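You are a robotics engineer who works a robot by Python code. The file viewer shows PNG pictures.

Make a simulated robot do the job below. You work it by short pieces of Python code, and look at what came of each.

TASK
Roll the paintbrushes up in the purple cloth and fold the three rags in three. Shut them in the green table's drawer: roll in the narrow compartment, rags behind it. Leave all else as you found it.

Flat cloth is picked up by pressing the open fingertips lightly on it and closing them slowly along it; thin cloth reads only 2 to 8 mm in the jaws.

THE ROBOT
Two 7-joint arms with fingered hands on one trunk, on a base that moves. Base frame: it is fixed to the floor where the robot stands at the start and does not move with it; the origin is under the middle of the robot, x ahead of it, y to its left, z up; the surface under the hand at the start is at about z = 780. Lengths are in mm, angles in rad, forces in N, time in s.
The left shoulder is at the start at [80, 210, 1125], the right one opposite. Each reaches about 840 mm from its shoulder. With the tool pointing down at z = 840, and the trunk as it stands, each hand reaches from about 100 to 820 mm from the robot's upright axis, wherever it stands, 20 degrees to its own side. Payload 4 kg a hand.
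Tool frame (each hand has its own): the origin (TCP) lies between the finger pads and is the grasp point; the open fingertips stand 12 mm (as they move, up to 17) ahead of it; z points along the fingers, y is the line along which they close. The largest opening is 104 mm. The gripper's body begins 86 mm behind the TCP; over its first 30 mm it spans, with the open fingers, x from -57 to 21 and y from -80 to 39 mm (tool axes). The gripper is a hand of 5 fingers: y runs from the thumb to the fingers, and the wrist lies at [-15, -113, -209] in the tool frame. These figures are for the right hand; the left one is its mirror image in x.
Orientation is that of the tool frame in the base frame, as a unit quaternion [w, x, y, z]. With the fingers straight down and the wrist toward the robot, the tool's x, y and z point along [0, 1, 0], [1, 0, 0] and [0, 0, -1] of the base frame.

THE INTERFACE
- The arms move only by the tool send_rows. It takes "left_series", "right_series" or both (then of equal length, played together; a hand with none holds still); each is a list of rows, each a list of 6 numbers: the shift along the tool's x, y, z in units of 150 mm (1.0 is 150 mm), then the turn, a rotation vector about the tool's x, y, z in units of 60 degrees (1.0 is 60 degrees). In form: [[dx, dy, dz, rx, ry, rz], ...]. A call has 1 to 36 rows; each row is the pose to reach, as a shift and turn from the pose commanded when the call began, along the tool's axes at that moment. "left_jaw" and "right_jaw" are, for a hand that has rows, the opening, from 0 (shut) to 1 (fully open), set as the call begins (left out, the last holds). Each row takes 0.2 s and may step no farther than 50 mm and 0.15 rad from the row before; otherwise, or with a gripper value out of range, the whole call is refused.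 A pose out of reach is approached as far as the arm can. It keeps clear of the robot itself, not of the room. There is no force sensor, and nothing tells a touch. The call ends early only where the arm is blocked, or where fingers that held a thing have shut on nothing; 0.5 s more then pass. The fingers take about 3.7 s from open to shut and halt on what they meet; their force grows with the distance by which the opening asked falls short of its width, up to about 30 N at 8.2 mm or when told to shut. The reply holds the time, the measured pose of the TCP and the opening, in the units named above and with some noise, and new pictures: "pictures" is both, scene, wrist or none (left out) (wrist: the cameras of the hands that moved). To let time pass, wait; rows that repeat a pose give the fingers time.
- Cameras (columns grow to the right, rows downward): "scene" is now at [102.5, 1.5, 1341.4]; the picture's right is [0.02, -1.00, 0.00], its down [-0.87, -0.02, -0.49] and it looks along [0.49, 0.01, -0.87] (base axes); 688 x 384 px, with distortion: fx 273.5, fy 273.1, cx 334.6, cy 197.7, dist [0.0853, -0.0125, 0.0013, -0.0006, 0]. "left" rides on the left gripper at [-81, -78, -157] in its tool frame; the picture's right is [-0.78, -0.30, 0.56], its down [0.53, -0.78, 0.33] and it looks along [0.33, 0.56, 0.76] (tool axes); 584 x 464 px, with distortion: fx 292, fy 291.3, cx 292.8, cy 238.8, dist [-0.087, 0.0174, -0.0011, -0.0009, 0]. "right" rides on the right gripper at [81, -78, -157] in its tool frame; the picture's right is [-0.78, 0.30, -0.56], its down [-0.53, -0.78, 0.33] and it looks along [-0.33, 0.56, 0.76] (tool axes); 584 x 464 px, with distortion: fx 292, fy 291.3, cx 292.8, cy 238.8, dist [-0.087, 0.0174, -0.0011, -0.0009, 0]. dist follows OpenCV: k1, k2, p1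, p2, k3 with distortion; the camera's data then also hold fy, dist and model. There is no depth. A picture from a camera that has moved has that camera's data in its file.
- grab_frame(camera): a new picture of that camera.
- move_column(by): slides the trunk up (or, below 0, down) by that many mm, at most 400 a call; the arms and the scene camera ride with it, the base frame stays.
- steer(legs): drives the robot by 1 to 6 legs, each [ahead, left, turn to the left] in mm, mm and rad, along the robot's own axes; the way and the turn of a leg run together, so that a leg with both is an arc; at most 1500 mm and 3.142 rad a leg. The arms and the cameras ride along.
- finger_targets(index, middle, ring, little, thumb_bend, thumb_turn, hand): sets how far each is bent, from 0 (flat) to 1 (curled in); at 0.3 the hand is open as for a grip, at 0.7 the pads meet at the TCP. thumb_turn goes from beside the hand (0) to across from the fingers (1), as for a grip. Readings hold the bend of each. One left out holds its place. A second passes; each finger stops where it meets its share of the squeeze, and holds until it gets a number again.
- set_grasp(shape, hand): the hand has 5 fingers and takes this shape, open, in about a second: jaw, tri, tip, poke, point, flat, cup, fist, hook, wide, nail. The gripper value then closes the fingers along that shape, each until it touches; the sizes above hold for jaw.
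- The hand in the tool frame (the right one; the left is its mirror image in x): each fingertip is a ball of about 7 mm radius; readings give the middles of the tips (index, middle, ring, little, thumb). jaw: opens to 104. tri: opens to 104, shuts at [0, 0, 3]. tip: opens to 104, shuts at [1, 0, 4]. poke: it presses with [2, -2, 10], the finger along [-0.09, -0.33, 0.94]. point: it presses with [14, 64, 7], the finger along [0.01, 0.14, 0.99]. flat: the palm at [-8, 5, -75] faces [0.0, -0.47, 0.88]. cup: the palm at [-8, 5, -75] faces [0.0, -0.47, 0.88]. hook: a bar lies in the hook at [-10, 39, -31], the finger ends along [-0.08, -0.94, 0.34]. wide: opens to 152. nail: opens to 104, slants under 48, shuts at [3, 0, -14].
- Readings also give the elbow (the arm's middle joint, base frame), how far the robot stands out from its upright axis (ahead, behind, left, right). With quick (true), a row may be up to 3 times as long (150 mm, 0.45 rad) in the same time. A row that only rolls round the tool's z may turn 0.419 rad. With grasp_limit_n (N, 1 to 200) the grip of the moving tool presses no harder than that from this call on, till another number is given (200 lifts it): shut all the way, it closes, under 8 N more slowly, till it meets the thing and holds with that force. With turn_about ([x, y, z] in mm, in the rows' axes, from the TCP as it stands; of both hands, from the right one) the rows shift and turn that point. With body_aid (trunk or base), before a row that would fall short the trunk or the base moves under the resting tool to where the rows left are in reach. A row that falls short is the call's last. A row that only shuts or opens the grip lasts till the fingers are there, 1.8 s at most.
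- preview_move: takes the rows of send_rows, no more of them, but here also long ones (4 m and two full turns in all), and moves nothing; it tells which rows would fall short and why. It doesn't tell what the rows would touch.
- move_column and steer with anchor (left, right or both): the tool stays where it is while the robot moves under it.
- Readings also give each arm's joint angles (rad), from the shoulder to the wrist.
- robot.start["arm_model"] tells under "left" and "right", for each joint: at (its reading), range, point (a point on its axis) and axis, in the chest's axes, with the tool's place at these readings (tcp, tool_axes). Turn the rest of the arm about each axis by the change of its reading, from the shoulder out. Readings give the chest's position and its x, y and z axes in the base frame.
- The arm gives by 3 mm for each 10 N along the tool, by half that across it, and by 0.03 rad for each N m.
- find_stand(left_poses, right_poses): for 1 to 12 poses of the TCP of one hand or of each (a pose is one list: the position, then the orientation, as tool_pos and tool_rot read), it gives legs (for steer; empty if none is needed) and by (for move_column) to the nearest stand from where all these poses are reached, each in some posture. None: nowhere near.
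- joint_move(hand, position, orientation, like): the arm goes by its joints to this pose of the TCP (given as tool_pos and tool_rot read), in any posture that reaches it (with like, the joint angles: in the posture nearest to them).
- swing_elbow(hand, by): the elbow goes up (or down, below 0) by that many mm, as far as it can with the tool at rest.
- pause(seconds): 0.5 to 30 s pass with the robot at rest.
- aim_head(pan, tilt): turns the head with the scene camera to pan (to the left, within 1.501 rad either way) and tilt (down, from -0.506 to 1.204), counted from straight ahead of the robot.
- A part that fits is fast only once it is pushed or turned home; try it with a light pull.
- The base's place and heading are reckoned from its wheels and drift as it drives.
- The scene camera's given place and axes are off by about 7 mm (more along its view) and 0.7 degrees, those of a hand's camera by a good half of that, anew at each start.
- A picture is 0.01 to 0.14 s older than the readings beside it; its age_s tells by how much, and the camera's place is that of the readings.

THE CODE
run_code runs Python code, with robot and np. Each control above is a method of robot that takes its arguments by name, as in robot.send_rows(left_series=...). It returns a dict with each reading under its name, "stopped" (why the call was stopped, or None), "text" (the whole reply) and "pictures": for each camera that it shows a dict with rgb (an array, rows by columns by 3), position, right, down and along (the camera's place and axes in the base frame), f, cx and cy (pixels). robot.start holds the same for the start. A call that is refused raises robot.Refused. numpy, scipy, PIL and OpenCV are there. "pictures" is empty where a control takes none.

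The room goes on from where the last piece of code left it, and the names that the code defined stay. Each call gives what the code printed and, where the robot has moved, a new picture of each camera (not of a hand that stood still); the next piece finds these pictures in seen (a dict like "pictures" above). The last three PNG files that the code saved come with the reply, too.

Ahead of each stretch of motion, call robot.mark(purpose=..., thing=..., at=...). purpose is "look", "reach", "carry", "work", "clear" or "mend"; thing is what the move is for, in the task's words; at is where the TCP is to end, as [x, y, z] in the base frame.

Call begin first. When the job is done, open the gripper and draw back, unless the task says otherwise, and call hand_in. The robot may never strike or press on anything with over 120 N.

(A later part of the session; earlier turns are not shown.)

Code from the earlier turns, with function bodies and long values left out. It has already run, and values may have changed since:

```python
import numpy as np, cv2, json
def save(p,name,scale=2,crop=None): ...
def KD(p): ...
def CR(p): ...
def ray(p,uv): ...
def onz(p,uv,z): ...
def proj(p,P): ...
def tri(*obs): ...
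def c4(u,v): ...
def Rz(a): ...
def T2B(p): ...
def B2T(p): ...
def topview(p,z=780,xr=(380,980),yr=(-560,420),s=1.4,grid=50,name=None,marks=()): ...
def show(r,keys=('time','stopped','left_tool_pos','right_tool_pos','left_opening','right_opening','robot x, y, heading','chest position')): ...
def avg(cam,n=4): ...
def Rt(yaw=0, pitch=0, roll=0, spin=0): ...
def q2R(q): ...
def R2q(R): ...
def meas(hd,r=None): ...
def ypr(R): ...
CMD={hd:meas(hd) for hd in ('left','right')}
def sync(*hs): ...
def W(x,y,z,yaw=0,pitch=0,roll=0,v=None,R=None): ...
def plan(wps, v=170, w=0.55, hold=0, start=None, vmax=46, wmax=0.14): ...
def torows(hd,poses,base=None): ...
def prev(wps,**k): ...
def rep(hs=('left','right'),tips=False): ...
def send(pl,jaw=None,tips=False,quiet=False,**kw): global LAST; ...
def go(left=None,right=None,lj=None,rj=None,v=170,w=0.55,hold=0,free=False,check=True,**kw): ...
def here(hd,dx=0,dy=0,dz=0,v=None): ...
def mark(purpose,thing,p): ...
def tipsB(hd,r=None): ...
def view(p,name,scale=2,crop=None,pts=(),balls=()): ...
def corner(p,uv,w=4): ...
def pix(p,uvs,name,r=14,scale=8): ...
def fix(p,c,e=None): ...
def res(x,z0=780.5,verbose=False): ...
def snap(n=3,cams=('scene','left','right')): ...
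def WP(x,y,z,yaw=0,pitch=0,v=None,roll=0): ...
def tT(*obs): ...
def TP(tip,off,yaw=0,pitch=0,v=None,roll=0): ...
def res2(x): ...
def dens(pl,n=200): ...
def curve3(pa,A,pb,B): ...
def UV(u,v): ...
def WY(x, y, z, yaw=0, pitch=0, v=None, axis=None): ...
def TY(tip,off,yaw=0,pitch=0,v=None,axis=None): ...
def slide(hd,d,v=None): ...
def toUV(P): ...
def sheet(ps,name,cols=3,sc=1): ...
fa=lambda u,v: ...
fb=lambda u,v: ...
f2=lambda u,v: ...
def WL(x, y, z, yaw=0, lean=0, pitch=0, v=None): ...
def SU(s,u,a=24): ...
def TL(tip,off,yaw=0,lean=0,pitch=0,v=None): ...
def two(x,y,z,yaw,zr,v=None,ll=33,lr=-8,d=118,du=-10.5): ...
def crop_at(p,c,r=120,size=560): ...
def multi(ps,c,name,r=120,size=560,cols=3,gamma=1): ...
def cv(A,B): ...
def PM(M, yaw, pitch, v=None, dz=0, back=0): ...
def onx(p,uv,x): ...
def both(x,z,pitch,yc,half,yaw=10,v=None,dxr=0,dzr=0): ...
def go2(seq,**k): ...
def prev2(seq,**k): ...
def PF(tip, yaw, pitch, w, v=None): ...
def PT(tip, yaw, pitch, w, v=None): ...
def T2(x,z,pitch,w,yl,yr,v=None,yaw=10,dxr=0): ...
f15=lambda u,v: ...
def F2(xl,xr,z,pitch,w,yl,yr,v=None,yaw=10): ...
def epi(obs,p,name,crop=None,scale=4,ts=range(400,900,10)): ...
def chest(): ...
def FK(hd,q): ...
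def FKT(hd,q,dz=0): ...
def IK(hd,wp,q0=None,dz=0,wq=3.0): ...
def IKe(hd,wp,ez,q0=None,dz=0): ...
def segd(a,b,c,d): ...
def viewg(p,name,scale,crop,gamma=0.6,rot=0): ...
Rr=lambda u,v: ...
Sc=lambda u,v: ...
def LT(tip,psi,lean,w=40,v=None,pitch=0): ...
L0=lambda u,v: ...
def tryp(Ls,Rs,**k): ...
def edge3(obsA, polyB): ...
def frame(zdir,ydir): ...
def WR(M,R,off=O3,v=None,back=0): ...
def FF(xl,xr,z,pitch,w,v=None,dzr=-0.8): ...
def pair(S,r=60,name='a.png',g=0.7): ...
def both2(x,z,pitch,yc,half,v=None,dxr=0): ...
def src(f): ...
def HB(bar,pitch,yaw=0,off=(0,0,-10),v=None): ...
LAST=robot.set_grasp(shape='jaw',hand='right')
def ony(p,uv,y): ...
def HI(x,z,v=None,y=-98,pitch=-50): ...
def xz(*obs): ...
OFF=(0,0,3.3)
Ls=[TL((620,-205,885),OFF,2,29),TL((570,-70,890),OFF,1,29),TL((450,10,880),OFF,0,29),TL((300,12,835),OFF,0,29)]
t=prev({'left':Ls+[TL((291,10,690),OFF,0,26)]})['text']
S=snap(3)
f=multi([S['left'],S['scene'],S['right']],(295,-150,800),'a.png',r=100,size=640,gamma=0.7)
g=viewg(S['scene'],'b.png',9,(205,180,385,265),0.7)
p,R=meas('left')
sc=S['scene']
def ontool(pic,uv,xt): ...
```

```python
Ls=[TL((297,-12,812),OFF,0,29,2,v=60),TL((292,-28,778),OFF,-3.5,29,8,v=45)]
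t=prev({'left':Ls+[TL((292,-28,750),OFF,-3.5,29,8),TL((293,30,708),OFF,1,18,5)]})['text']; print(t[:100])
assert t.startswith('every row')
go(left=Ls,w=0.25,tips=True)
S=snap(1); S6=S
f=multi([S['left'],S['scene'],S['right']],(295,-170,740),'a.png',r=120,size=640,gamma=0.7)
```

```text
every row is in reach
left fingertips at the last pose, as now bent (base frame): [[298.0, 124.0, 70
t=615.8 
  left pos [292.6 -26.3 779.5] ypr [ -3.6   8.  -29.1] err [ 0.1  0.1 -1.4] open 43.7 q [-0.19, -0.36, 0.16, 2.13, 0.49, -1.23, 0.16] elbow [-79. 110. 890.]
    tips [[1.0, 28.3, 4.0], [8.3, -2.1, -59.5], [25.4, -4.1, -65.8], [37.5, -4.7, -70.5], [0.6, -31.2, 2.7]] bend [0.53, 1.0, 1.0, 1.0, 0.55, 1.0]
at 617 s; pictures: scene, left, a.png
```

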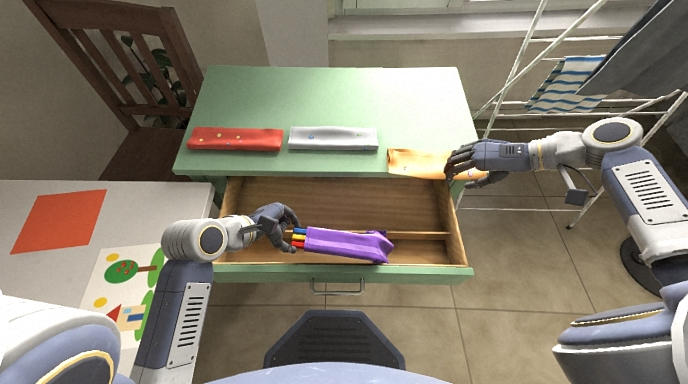

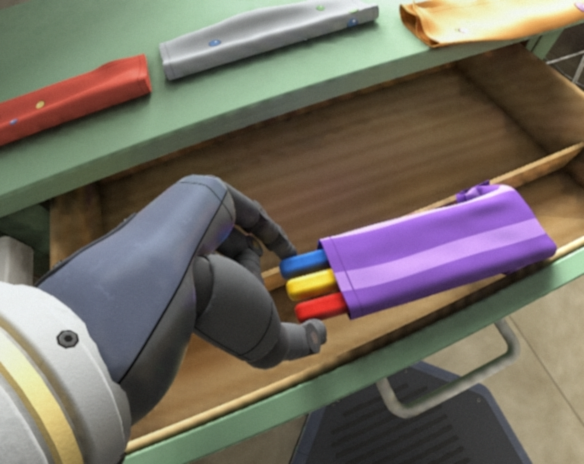

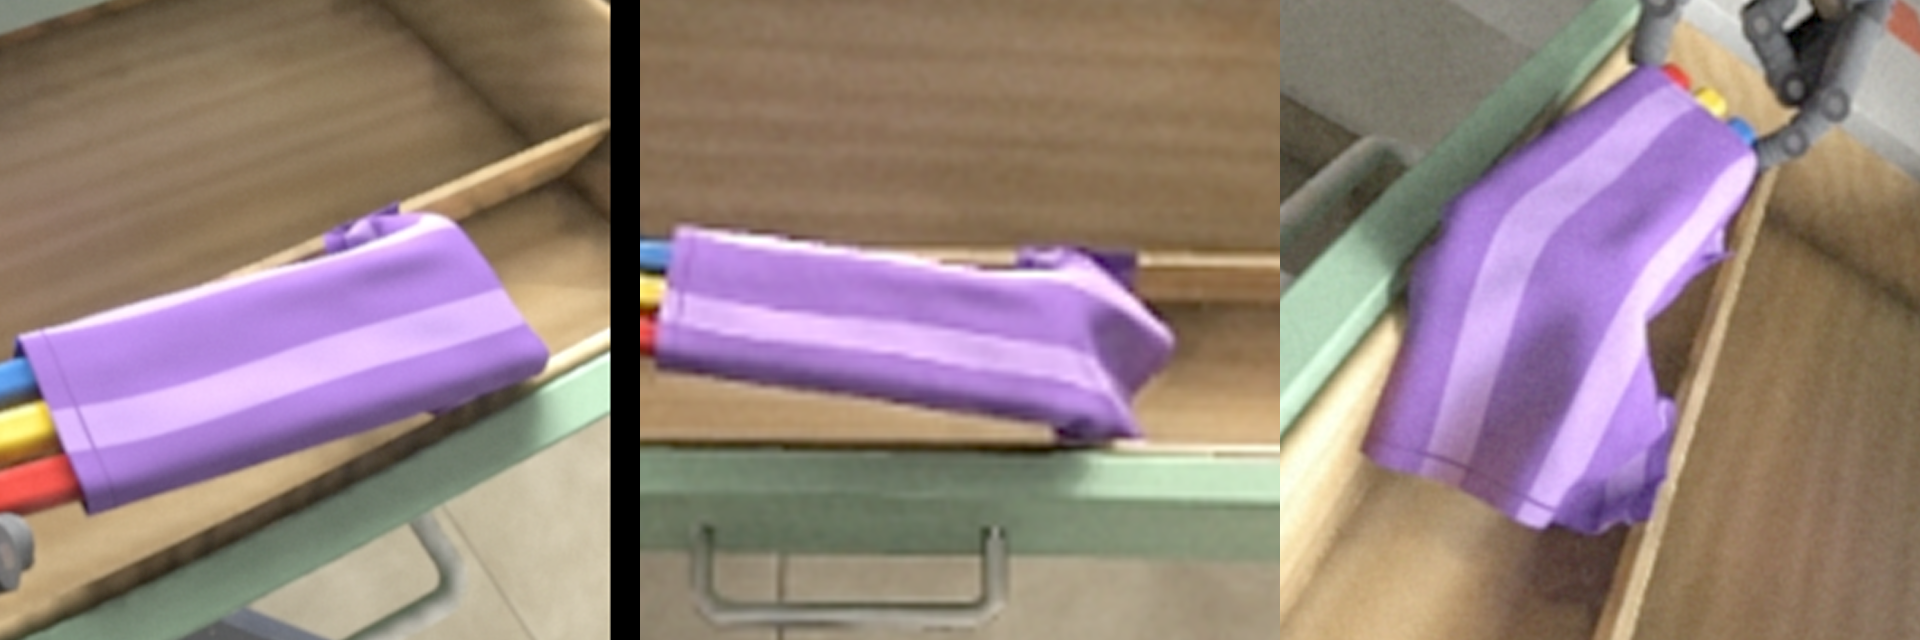

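```python
print('tail corner',tT(f(398,205),f(1137,253)),tT(f(398,205),f(1137,253),f(1648,518)))
print('tail bulge',tT(f(328,236),f(1020,252)),tT(f(328,236),f(1020,252),f(1672,402)))
print('bend far',tT(f(432,215),f(1072,275)))
print('far fold corner',tT(f(1172,340),f(1535,525)))
print('near corner',tT(f(1143,437),f(1365,455)))
print('left tail', B2T(ray(*f(1727,255))[0]), [ony(*f(1727,255),y).round(0) for y in (-50,-70)])
print('div', [onx(*f(u,v),338).round(0) for u,v in [(1662,480),(1740,260)]],[B2T(onz(*f(u,v),708)).round(1) for u,v in [(1655,505),(1666,505),(1742,255),(1750,255)]])
g=viewg(S['right'],'a.png',7,(60,20,240,240),0.6)
```

```text
tail corner (array([ 334.5, -248.5,  724.5]), [0.5, 0.5]) (array([ 333.4, -246.7,  727.7]), [1.2, 1.2, 0.7])
tail bulge (array([ 327.1, -195.4,  740.5]), [0.7, 0.7]) (array([ 327.2, -195.5,  740.3]), [0.6, 0.7, 0.1])
bend far (array([ 306.8, -212.8,  769.6]), [0.5, 0.5])
far fold corner (array([ 300.6, -261.2,  717.5]), [2.5, 2.5])
near corner (array([ 254.4, -248.9,  708.5]), [4.1, 4.1])
left tail [ 0.   0.9 -0.4] [array([329., -50., 730.]), array([327., -70., 740.])]
div [array([ 338., -188.,  698.]), array([338.,  -1., 708.])] [array([ 337.1, -214.9,  708. ]), array([ 340.9, -212.3,  708. ]), array([338.1,   4.3, 708. ]), array([341.9,   9.4, 708. ])]
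at 617 s; pictures: a.png
```

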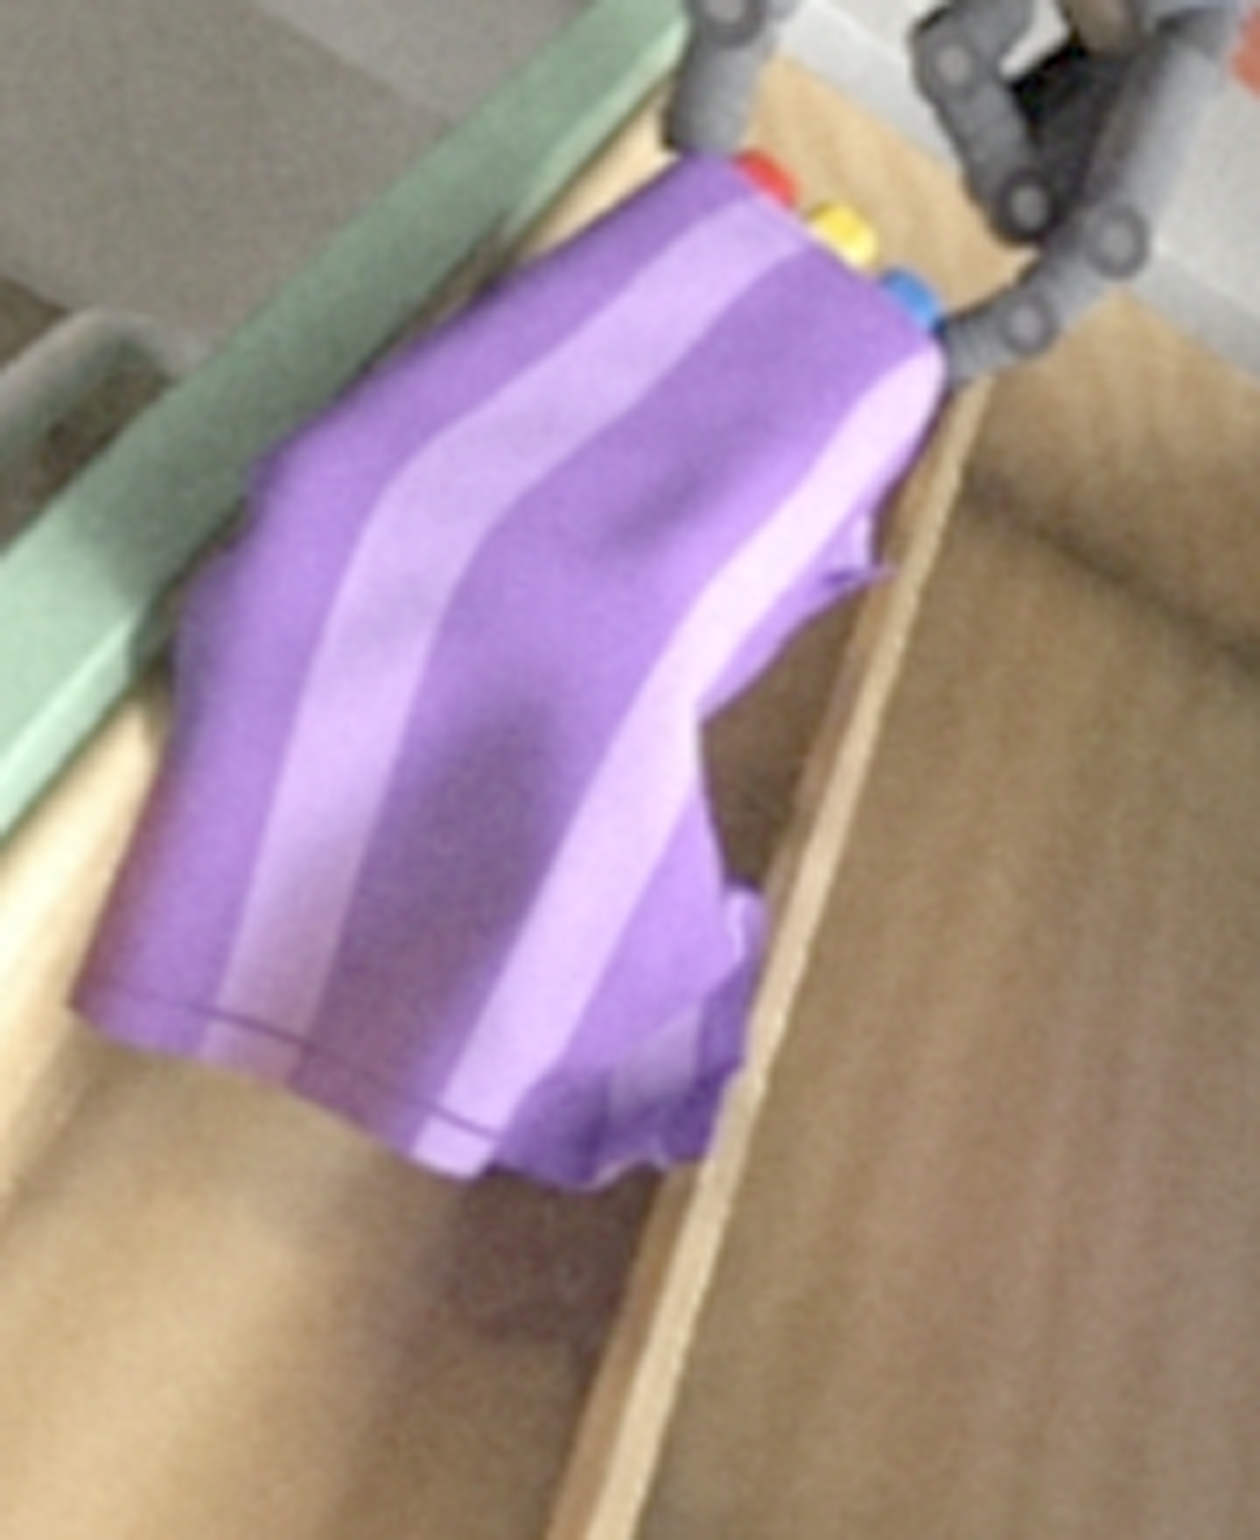

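```python
Ls=[TL((291.5,-29,755),OFF,-3.4,29,8,v=35),TL((291,-20,738),OFF,-2.0,26,8,v=30),TL((294,7,724),OFF,0.4,21.5,6,v=35),TL((298,28,713),OFF,1.8,19,3,v=30)]
t=prev({'left':Ls})['text']; print(t[:100])
assert t.startswith('every row')
go(left=Ls,w=0.15,tips=True)
S=snap(2); S7=S
f=multi([S['left'],S['scene'],S['right']],(295,-110,700),'a.png',r=150,size=640,gamma=0.7)
g=viewg(S['right'],'b.png',7,(60,20,240,240),0.6)
```

```text
every row is in reach
left fingertips at the last pose, as now bent (base frame): [[303.0, 124.0, 70
t=623.5 
  left pos [298.2  28.9 714.8] ypr [  1.5   3.2 -19.1] err [ 0.  -0.2 -1.3] open 42.9 q [-0.17, -0.47, 0.18, 2.0, 0.39, -0.93, 0.04] elbow [-109.  113.  905.]
    tips [[1.0, 28.3, 4.0], [8.3, -2.1, -59.5], [25.4, -4.1, -65.8], [37.5, -4.7, -70.5], [0.9, -32.1, 3.2]] bend [0.53, 1.0, 1.0, 1.0, 0.53, 1.0]
at 627 s; pictures: scene, left, a.png, b.png
```

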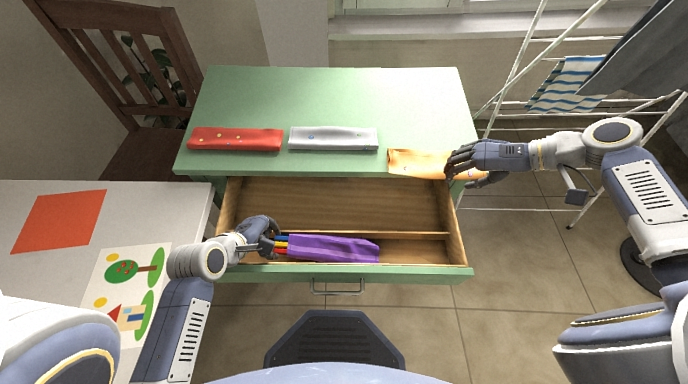

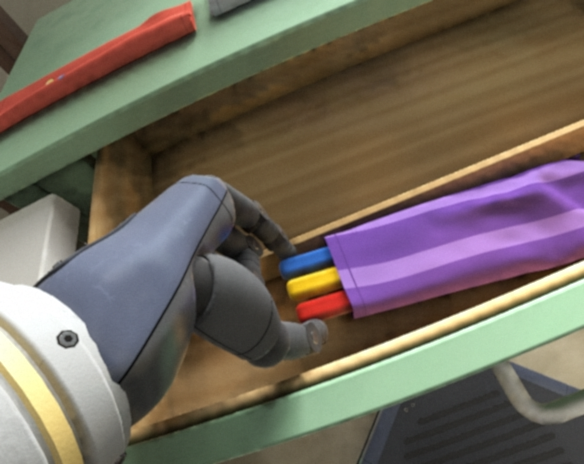

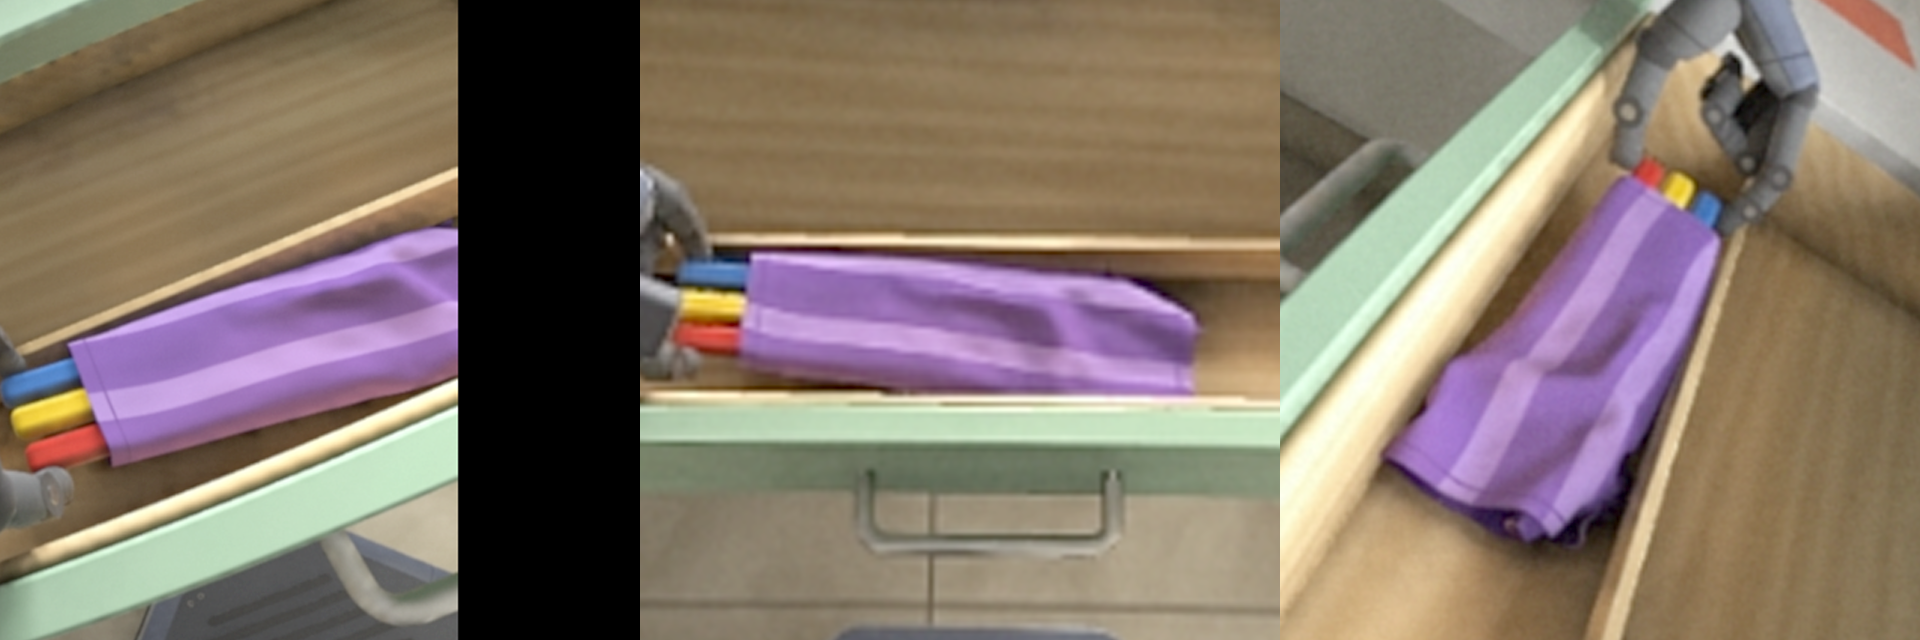

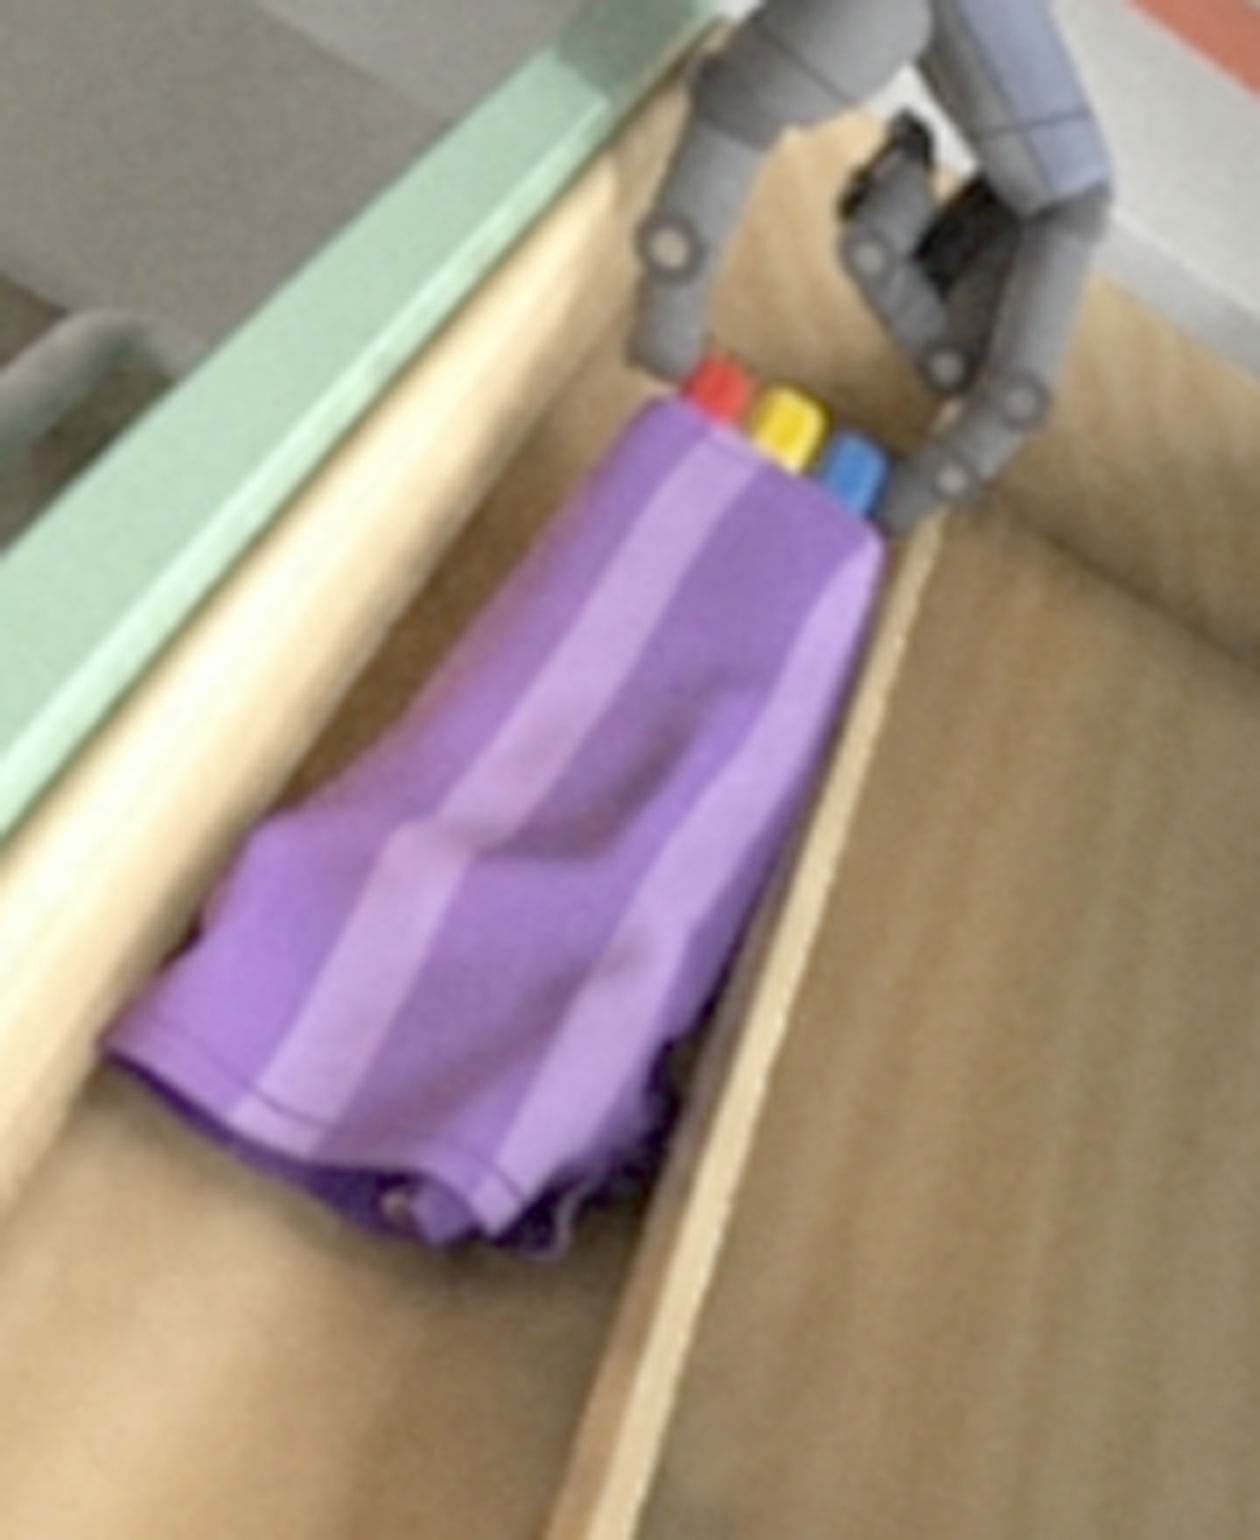

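```python
rt=S['right']; p,R=meas('left')
def ontool(pic,uv,xt):
    d=R.T@B2T(ray(pic,uv)[0]); o=R.T@(B2T(pic['position'])-p); q=(o+d*(xt-o[0])/d[0]); return q.round(1),(p+R@q).round(1)
for nm,uv in [('th tip outer',(630,350)),('th IP outer',(638,240)),('th IP ctr',(668,248)),('th mid',(675,150)),('th MCP',(697,75)),('idx tip ctr',(898,512)),('idx tip outer',(908,535)),('DIP ctr',(953,480)),('DIP outer',(970,500)),('PIP ctr',(1020,403)),('PIP outer',(1045,418))]:
    print(nm,*ontool(rt,g(*uv),-3))
print(np.array(LAST['left_fingertips'])[[0,4]]@R.T+p)
print('div',[B2T(onz(rt,g(*uv),708)).round(1) for uv in [(895,590),(912,590),(775,900),(805,900)]])
print('wall foot',[B2T(onz(rt,g(*uv),663)).round(1) for uv in [(610,300),(520,400),(300,740),(60,1100)]])
print('wall top',[B2T(onz(rt,g(*uv),740)).round(1) for uv in [(610,165),(300,560),(10,890)]])
```

```text
th tip outer [ -3.  -35.5   7. ] [262.6  22.8 711.1]
th IP outer [ -3.  -44.2 -15. ] [254.8  29.8 732.3]
th IP ctr [ -3.  -38.2 -17.3] [261.   30.7 734.2]
th mid [ -3.  -45.9 -36.2] [254.1  36.7 752.5]
th MCP [ -3.  -48.8 -52.4] [251.8  42.  767.9]
idx tip ctr [-3.  31.9  4.1] [330.   25.5 710.1]
idx tip outer [-3.  36.5  7.5] [334.5  24.6 706.7]
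DIP ctr [ -3.   39.2 -10. ] [337.9  30.4 723. ]
DIP outer [-3.  44.9 -8.2] [343.5  30.  721.1]
PIP ctr [ -3.   43.6 -34.7] [343.3  38.6 746.1]
PIP outer [ -3.   50.3 -35.3] [350.1  39.  746.3]
[[326.2  29.3 709.1]
 [266.   27.8 713.3]]
div [array([335.8,  -8. , 708. ]), array([339.4,  -3.4, 708. ]), array([ 333.8, -147.1,  708. ]), array([ 339. , -142.4,  708. ])]
wall foot [array([243.3, 147.9, 663. ]), array([240.6,  66.7, 663. ]), array([ 245. , -107.5,  663. ]), array([ 245.8, -224.3,  663. ])]
wall top [array([243. ,  39.5, 740. ]), array([ 246. , -168.6,  740. ]), array([ 243.6, -267.4,  740. ])]
at 627 s; pictures: none, as the robot has not moved
```

```python
mark('clear','roll of paintbrushes',(295,29,713))
go(left=[here('left',-3,0,-1.5,v=10)],quiet=True)
go(left=[here('left')],lj=52,hold=3,tips=True)
S=snap(3); S8=S
f=multi([S['left'],S['scene'],S['right']],(295,-80,680),'a.png',r=150,size=640,gamma=0.7)
g=viewg(S['right'],'b.png',7,(60,20,240,240),0.6)
```

```text
t=630.0 
  left pos [294.9  28.5 713.4] ypr [  1.6   3.3 -19.2] err [-0.2 -0.6 -1.2] open 52.1 q [-0.17, -0.48, 0.18, 2.0, 0.39, -0.92, 0.04] elbow [-112.  114.  907.]
    tips [[-0.2, 32.6, 3.6], [8.1, -3.7, -47.7], [24.9, -7.3, -57.3], [35.9, -9.4, -62.5], [0.0, -32.9, 3.4]] bend [0.5, 0.93, 0.96, 0.96, 0.49, 1.0]
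at 630 s; pictures: scene, left, a.png, b.png
```

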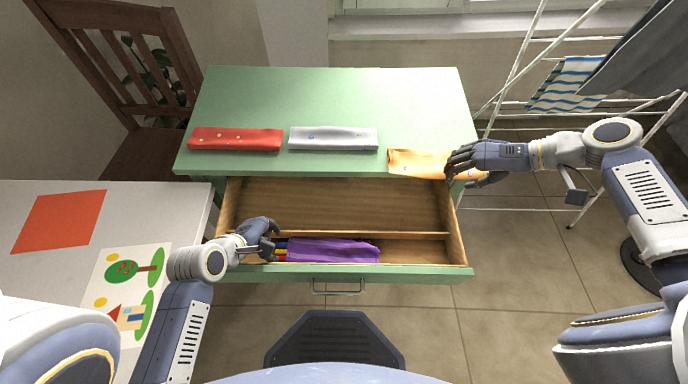

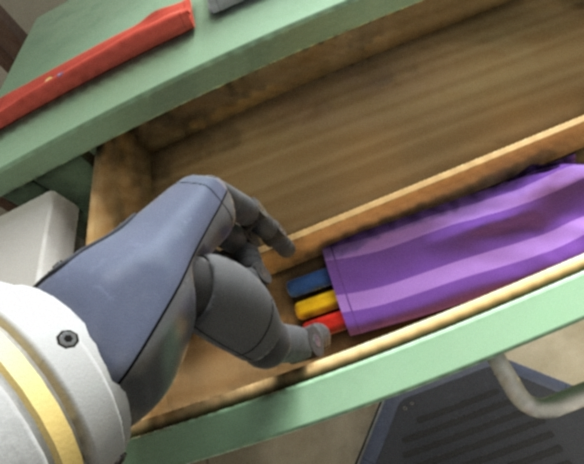

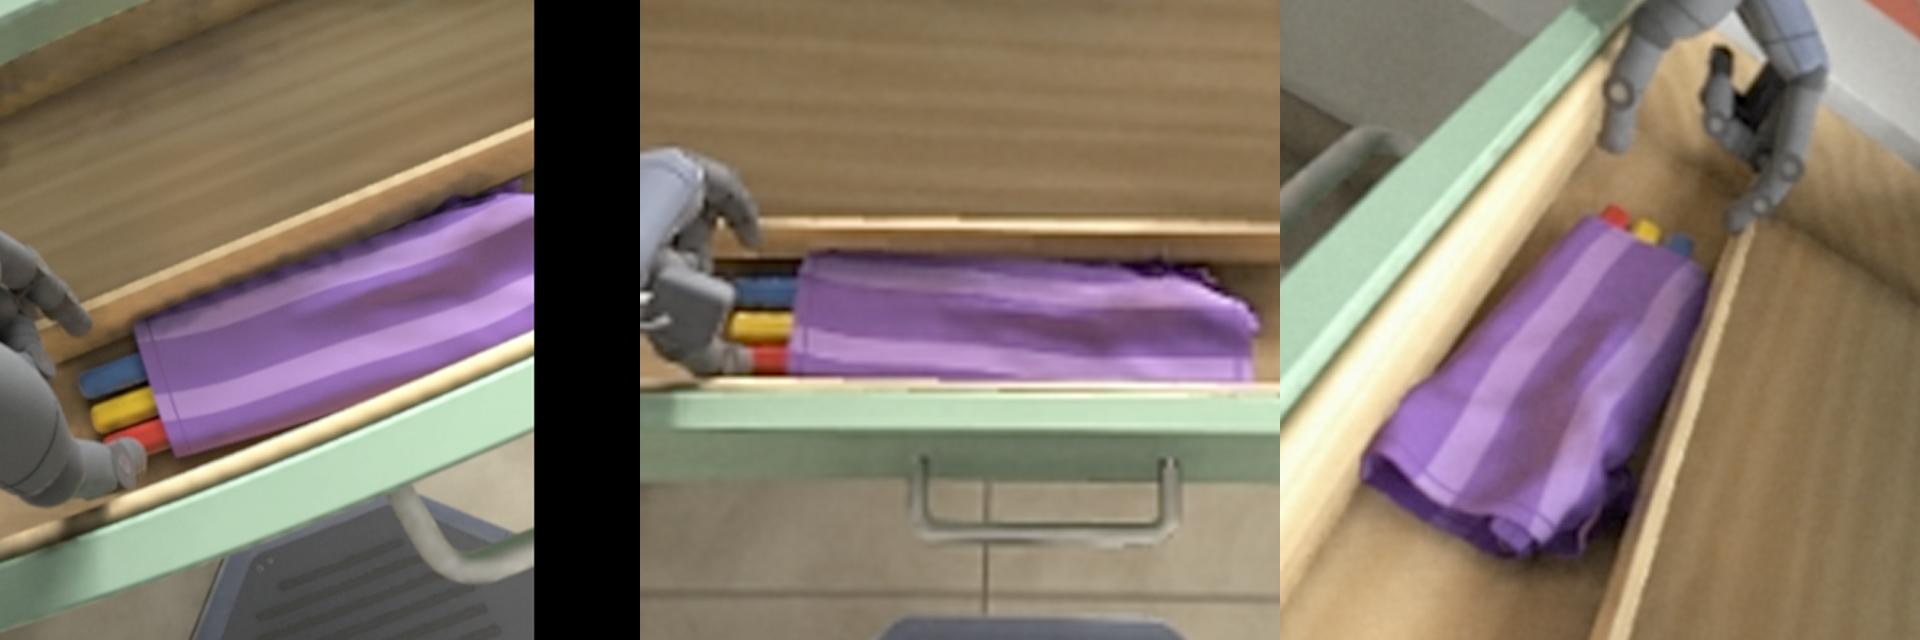

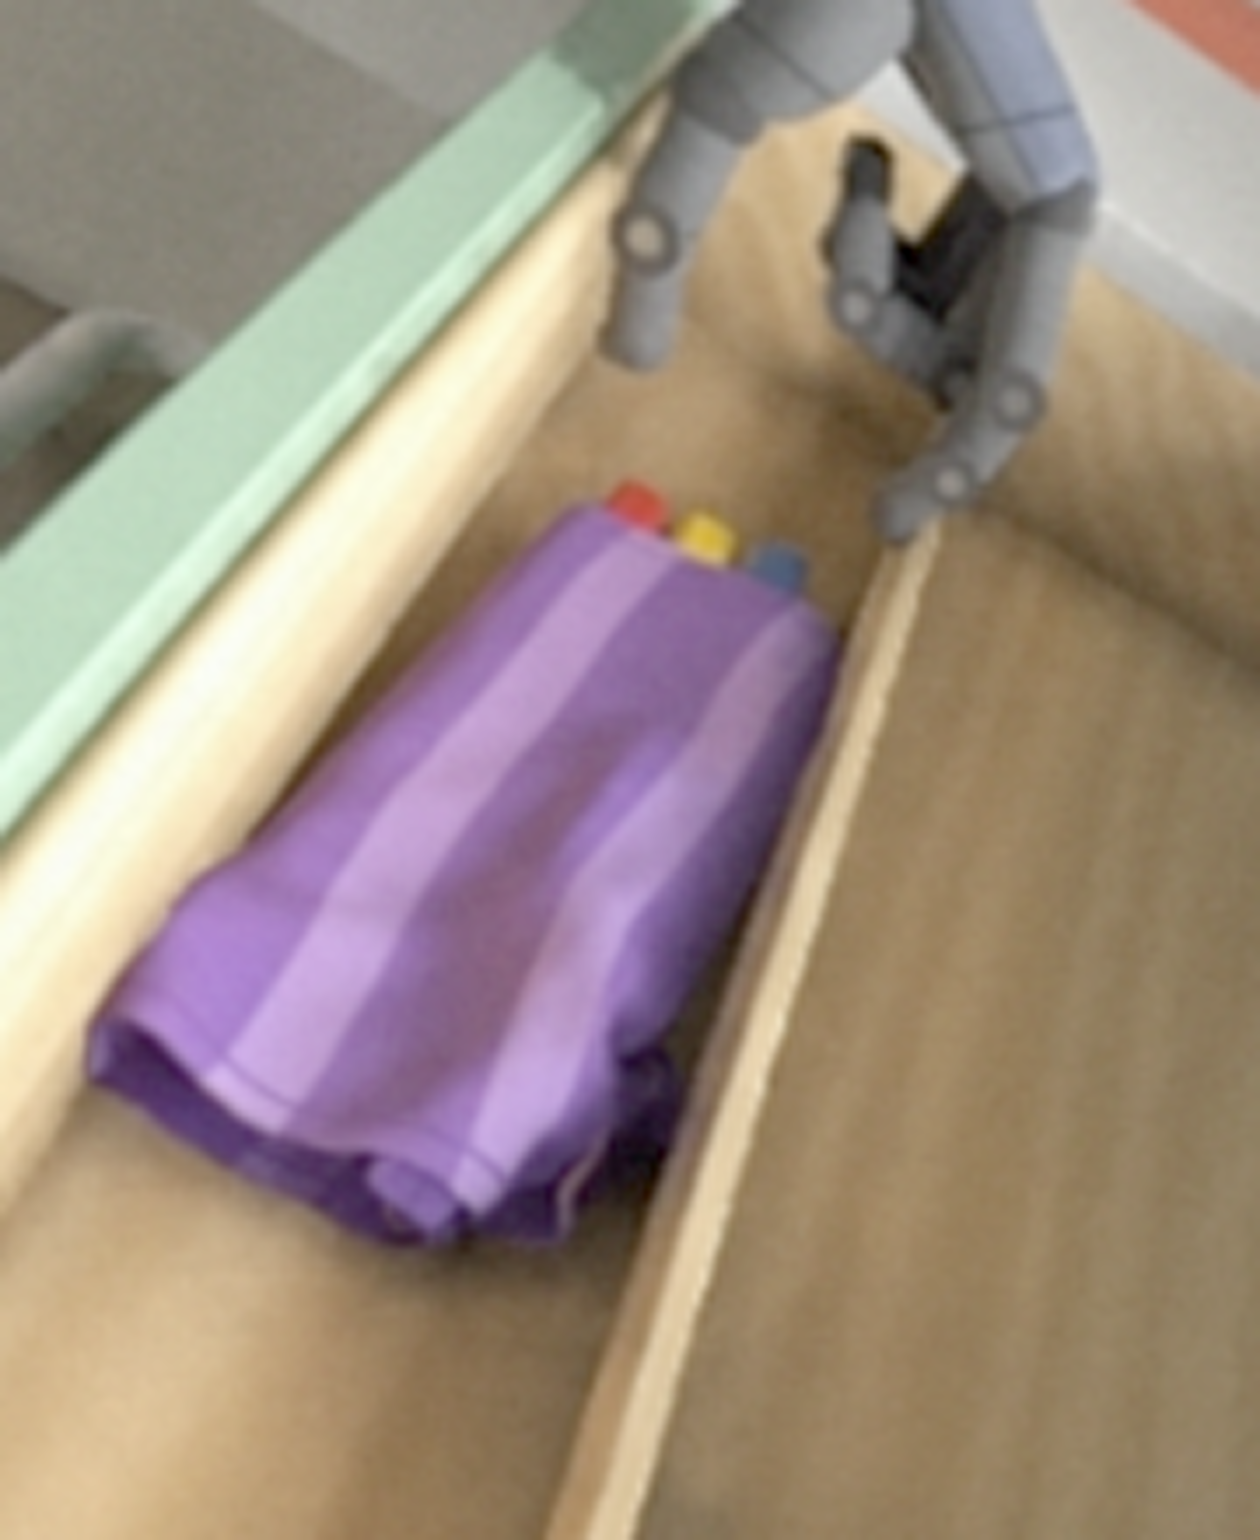

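```python
f=multi([S['left'],S['scene'],S['right']],(297,20,672),'a.png',r=50,size=620,gamma=0.55)
def RK(x,y,z,pitch,yaw=90,v=None,off=(-11,59,4)): return TL((x,y,z),off,yaw,0,pitch,v)
Ls=[TL((296,30,770),OFF,1,17,2),TL((340,60,830),OFF,0,12,0),TL((420,130,870),OFF,-5,5,0),TL((470,170,870),OFF,-8,0,0)]
for pt in (12,20):
    Rs=[WL(410,-390,832,76,0,-15),WL(360,-280,830,82,0,-3),RK(305,-30,790,pt-5,88),RK(295,50,725,pt)]
    print(pt,prev({'left':Ls+[Ls[-1]]*2,'right':Rs+[RK(295,50,672,pt),RK(295,-5,672,pt)]})['text'][:300])
```

```text
12 right hand would fall short: row 5, 6, 7, 8, 9, 10, 11, 12, 13, 14, 15, 16, 17, 18 (row 5: joint 1 at its end (1 is at the shoulder); short by 10.0 mm and 0.017 rad; another posture of the arm reaches the last pose; with body_aid the robot looks for a place from which the rows are in reach)
left fin
20 right hand would fall short: row 5, 6, 7, 8, 9, 10, 11, 12, 13, 14, 15, 16, 17, 18 (row 5: joint 1 at its end (1 is at the shoulder); short by 10.0 mm and 0.017 rad; another posture of the arm reaches the last pose; with body_aid the robot looks for a place from which the rows are in reach)
left fin
at 630 s; pictures: scene, a.png
```

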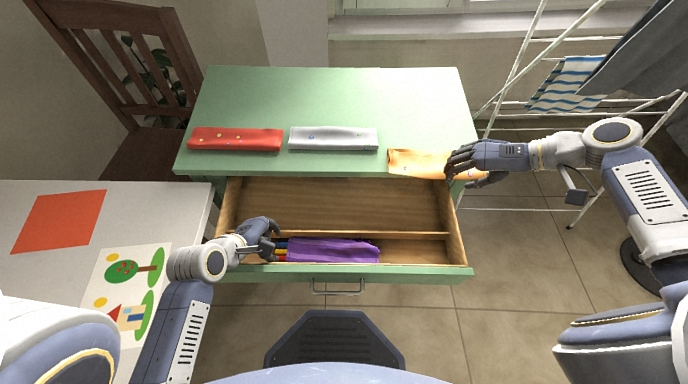

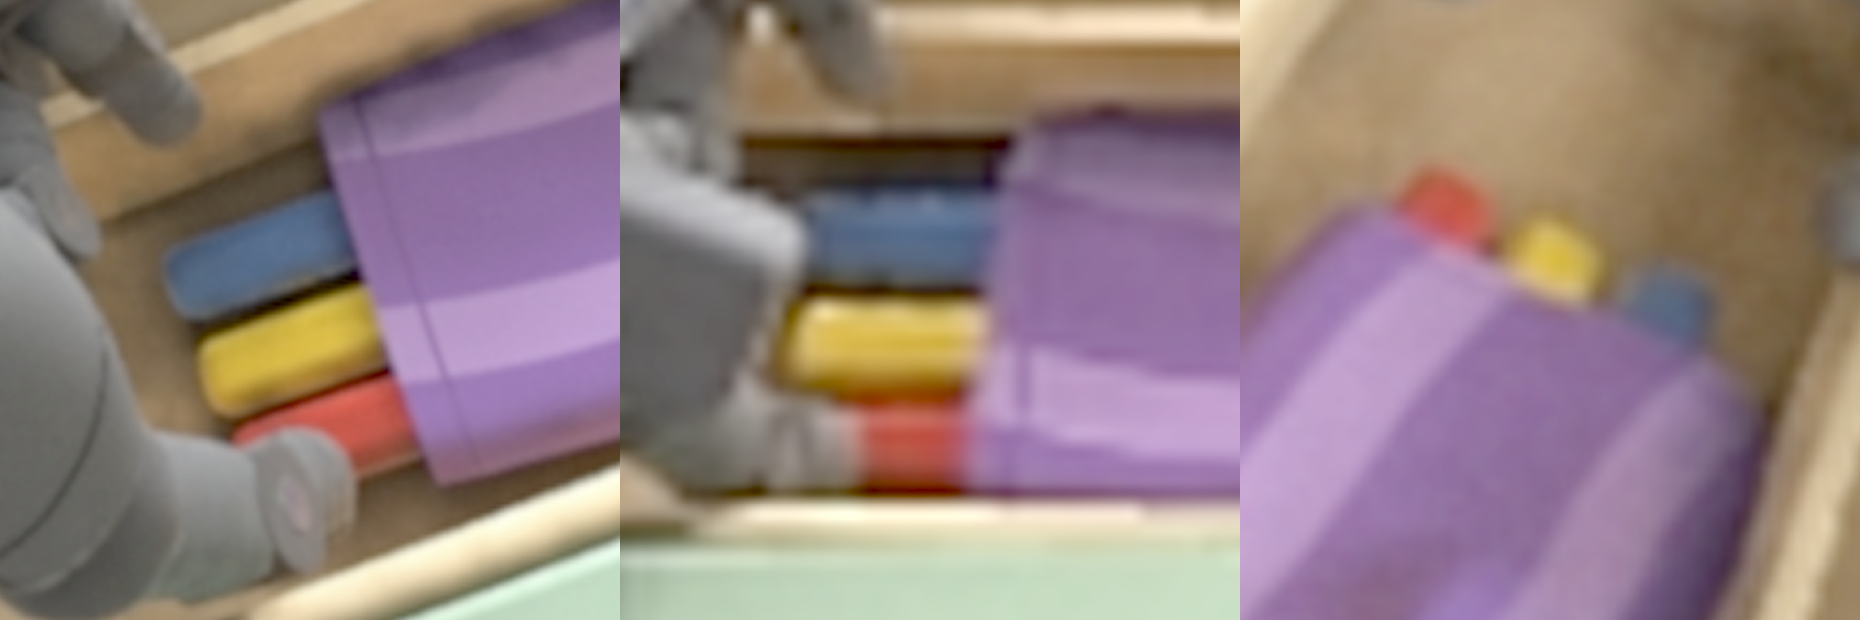

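```python
print('blue',tT(f(180,283),f(1672,292))); print('yellow',tT(f(212,382),f(793,350),f(1558,250)))
print('red',tT(f(245,462),f(1447,200)))
print('hem',tT(f(385,310),f(985,345),f(1513,290)),tT(f(335,160),f(1003,172),f(1690,355)),tT(f(438,485),f(1360,208)))
for z in (671,673): print([B2T(onz(*f(*uv),z)).round(1) for uv in [(180,283),(212,382),(245,462)]])
for q0 in ([-0.5,0.5,0.8,1.5,-0.4,-1.4,-0.3],[-1,0,1,1.8,0,-1.4,0.5],[-1.8,-1,1.7,1.3,1.95,-1.36,-1.5]):
    q,e,pts=IK('right',RK(295,40,672,15),q0=q0); print(np.round(q,2),round(e,1),pts[3].round())
for q0 in ([-0.17,-0.48,0.18,2.0,0.39,-0.92,0.04],):
    for yaw in (-90,-70):
        q,e,pts=IK('left',TL((295,40,672),(11,59,4),yaw,0,0),q0=q0); print('L',np.round(q,2),round(e,1),pts[3].round())
opts={
'a':[WL(420,-370,835,60,0,-10),WL(400,-250,835,50,0,5),RK(330,-40,800,12,70),RK(295,50,725,15)],
'b':[WL(420,-370,835,55,0,-5),WL(400,-220,840,35,0,10),RK(340,-20,810,15,55),RK(295,50,735,15)],
'c':[WL(430,-370,835,76,0,-8),WL(420,-250,835,80,0,8),RK(370,-40,810,15,85),RK(295,50,735,15)],
}
for k,Rs in opts.items():
    print(k,prev({'left':Ls+[Ls[-1]]*2,'right':Rs+[RK(295,50,672,15),RK(295,-5,672,15)]})['text'][:250].replace('\n',' '))
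```

```text
blue (array([311. ,  41.2, 674.3]), [0.2, 0.2])
yellow (array([292.8,  42.7, 669.6]), [1.1, 0.8, 0.5])
red (array([276.2,  40.5, 668.8]), [0.4, 0.4])
hem (array([290.9,   8.3, 678.2]), [0.8, 1.1, 0.3]) (array([318. ,   6.8, 685.1]), [1.0, 2.0, 1.3]) (array([263.7,  10.5, 675.1]), [3.4, 3.4])
[array([312. ,  41.6, 671. ]), array([291.8,  41.5, 671. ]), array([276.1,  40.2, 671. ])]
[array([311.2,  41.3, 673. ]), array([291.2,  41.2, 673. ]), array([275.7,  39.9, 673. ])]
[-1.1  0.3  0.4  1.4  0.2 -1.4 -0.9] 0.0 [  71. -261.  873.]
[-1.2  0.3  0.5  1.4  0.1 -1.4 -0.9] 0.0 [  65. -254.  874.]
[-1.4  0.4  0.9  1.4  0.  -1.4 -1. ] 0.0 [  42. -223.  883.]
L [-1.5 -0.6  1.3  1.6  1.2 -1.4 -1.6] 0.0 [  5. 262. 921.]
L [-0.2 -0.2  0.6  1.7  0.8 -1.6 -1.6] 0.0 [-42.  99. 876.]
a right hand would fall short: row 5, 6, 7, 8, 9, 10, 11, 12, 13, 14, 15, 16, 17, 18, 19 (row 5: joint 1 at its end (1 is at the shoulder); short by 14.0 mm and 0.035 rad; another posture of the arm reaches the last pose; with body_aid the robot looks 
b right hand would fall short: row 6, 7, 8, 9, 10, 11, 12, 13, 14, 15, 16, 17, 18, 19, 20, 21, 22, 23 (row 6: joint 1 at its end (1 is at the shoulder); short by 24.0 mm and 0.07 rad; another posture of the arm reaches the last pose; with body_aid the 
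c right hand would fall short: row 1, 2, 3, 4, 5, 6, 7, 8, 9, 10, 11, 12, 13, 14, 15, 16, 17, 18 (row 1: joint 1 at its end (1 is at the shoulder); short by 5.0 mm and 0.017 rad; another posture of the arm reaches the last pose; with body_aid the robot
at 630 s; pictures: scene
```

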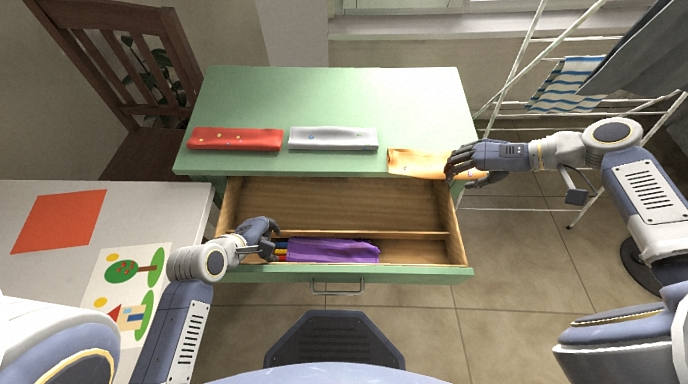

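```python
opts={
'd':[WL(380,-370,830,60,0,-15),WL(340,-250,825,60,0,-10),RK(310,-40,790,0,75),RK(295,50,725,12)],
'e':[WL(380,-350,830,45,0,-15),WL(360,-220,825,25,0,-10),RK(380,-60,800,0,45),RK(310,45,760,10,80),RK(295,50,715,15)],
'f':[WL(400,-380,830,35,0,-15),WL(400,-250,825,10,0,-10),RK(420,-100,810,0,30),RK(310,45,760,10,80),RK(295,50,715,15)],
}
for k,Rs in opts.items():
  for v in (150,70):
    n=len(Rs)+2
    print(k,v,prev({'left':(Ls+[Ls[-1]]*4)[:n],'right':Rs+[RK(295,50,672,15),RK(295,-5,672,15)]},v=v)['text'][:200].replace('\n',' '))
w=dict(p=CMD['right'][0],R=CMD['right'][1])
for q0 in ([-1.6,-0.7,1.4,1.3,1.9,-1.0,-1.5],[-1.3,-0.5,1.0,1.3,2.0,-1.0,-1.5],[-1,-0.3,0.5,1.3,2.2,-1.0,-1.5]):
    q,e,pts=IK('right',w,q0=q0); print(np.round(q,2),round(e,1),pts[3].round())
```

```text
d 150 every row is in reach left fingertips at the last pose, as now bent (base frame): [[432.0, 306.0, 868.0], [395.0, 307.0, 920.0], [389.0, 323.0, 929.0], [385.0, 334.0, 934.0], [366.0, 294.0, 869.0]] ri
d 70 every row is in reach left fingertips at the last pose, as now bent (base frame): [[432.0, 306.0, 868.0], [395.0, 307.0, 920.0], [389.0, 323.0, 929.0], [385.0, 334.0, 934.0], [366.0, 294.0, 869.0]] ri
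e 150 every row is in reach left fingertips at the last pose, as now bent (base frame): [[432.0, 306.0, 868.0], [395.0, 307.0, 920.0], [389.0, 323.0, 929.0], [385.0, 334.0, 934.0], [366.0, 294.0, 869.0]] ri
e 70 every row is in reach left fingertips at the last pose, as now bent (base frame): [[432.0, 306.0, 868.0], [395.0, 307.0, 920.0], [389.0, 323.0, 929.0], [385.0, 334.0, 934.0], [366.0, 294.0, 869.0]] ri
f 150 every row is in reach left fingertips at the last pose, as now bent (base frame): [[432.0, 306.0, 868.0], [395.0, 307.0, 920.0], [389.0, 323.0, 929.0], [385.0, 334.0, 934.0], [366.0, 294.0, 869.0]] ri
f 70 every row is in reach left fingertips at the last pose, as now bent (base frame): [[432.0, 306.0, 868.0], [395.0, 307.0, 920.0], [389.0, 323.0, 929.0], [385.0, 334.0, 934.0], [366.0, 294.0, 869.0]] ri
[-1.8 -1.1  1.6  1.3  2.1 -1.3 -1.5] 1.9 [  89. -593. 1024.]
[-1.8 -1.1  1.6  1.3  2.1 -1.3 -1.5] 1.9 [  89. -593. 1024.]
[-1.8 -1.1  1.6  1.3  2.1 -1.3 -1.5] 1.9 [  89. -593. 1024.]
at 630 s; pictures: scene
```

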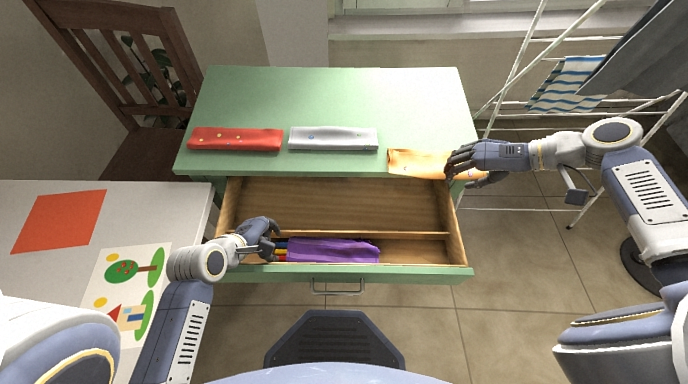

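```python
Ls=[TL((296,31,765),OFF,1,17,2),TL((335,70,830),OFF,0,12,0),TL((410,135,860),OFF,-5,5,0),TL((450,160,860),OFF,-8,0,0),TL((455,162,860),OFF,-8,0,0)]
Rs=[WL(400,-388,830,66,0,-16),WL(370,-340,828,60,0,-14),WL(335,-220,822,62,0,-8),RK(305,-10,775,8,80),RK(293,58,715,23)]
t=prev({'left':Ls+[Ls[-1]]*2,'right':Rs+[RK(293,57,671,25),RK(293,5,671,25)]})['text']; print(t[:200])
assert t.startswith('every row')
mark('reach','paintbrush handles in the roll',RK(293,57,671,25)['p'])
go(Ls,Rs,lj=14,rj=104,v=140,grasp_limit_n=16)
go(right=[RK(293,57,680,25,v=45)],tips=True)
p,R=meas('right'); print(np.array(LAST['right_fingertips'])@R.T+p)
S=snap(3); S9=S
f=multi([S['right'],S['scene']],(293,25,675),'a.png',r=70,size=800,cols=2,gamma=0.55)
```

```text
right hand would fall short: row 10 (row 10: joint 1 at its end (1 is at the shoulder); short by 6.0 mm and 0.017 rad; another posture of the arm reaches the last pose; with body_aid the robot looks f
Traceback (most recent call last):
  File "code256", line 4, in <module>
    assert t.startswith('every row')
           ~~~~~~~~~~~~^^^^^^^^^^^^^
AssertionError
at 630 s; pictures: scene
```

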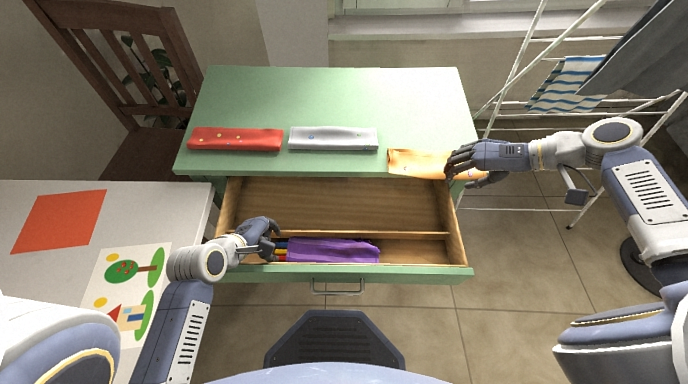

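```python
for ya,yb,yc_ in [(55,55,72),(50,45,65),(45,35,55)]:
    Rs=[WL(400,-388,828,62,0,-17),WL(370,-340,822,ya,0,-16),WL(340,-220,815,yb,0,-12),RK(312,-10,770,0,yc_),RK(293,58,722,20)]
    t=prev({'left':Ls+[Ls[-1]]*2,'right':Rs+[RK(293,57,671,25),RK(293,5,671,25)]},v=140)['text']; print(t[:160].replace('\n',' '))
```

```text
every row is in reach left fingertips at the last pose, as now bent (base frame): [[420.0, 294.0, 858.0], [383.0, 295.0, 910.0], [377.0, 311.0, 919.0], [373.0, 
every row is in reach left fingertips at the last pose, as now bent (base frame): [[420.0, 294.0, 858.0], [383.0, 295.0, 910.0], [377.0, 311.0, 919.0], [373.0, 
every row is in reach left fingertips at the last pose, as now bent (base frame): [[420.0, 294.0, 858.0], [383.0, 295.0, 910.0], [377.0, 311.0, 919.0], [373.0,
at 630 s; pictures: scene
```

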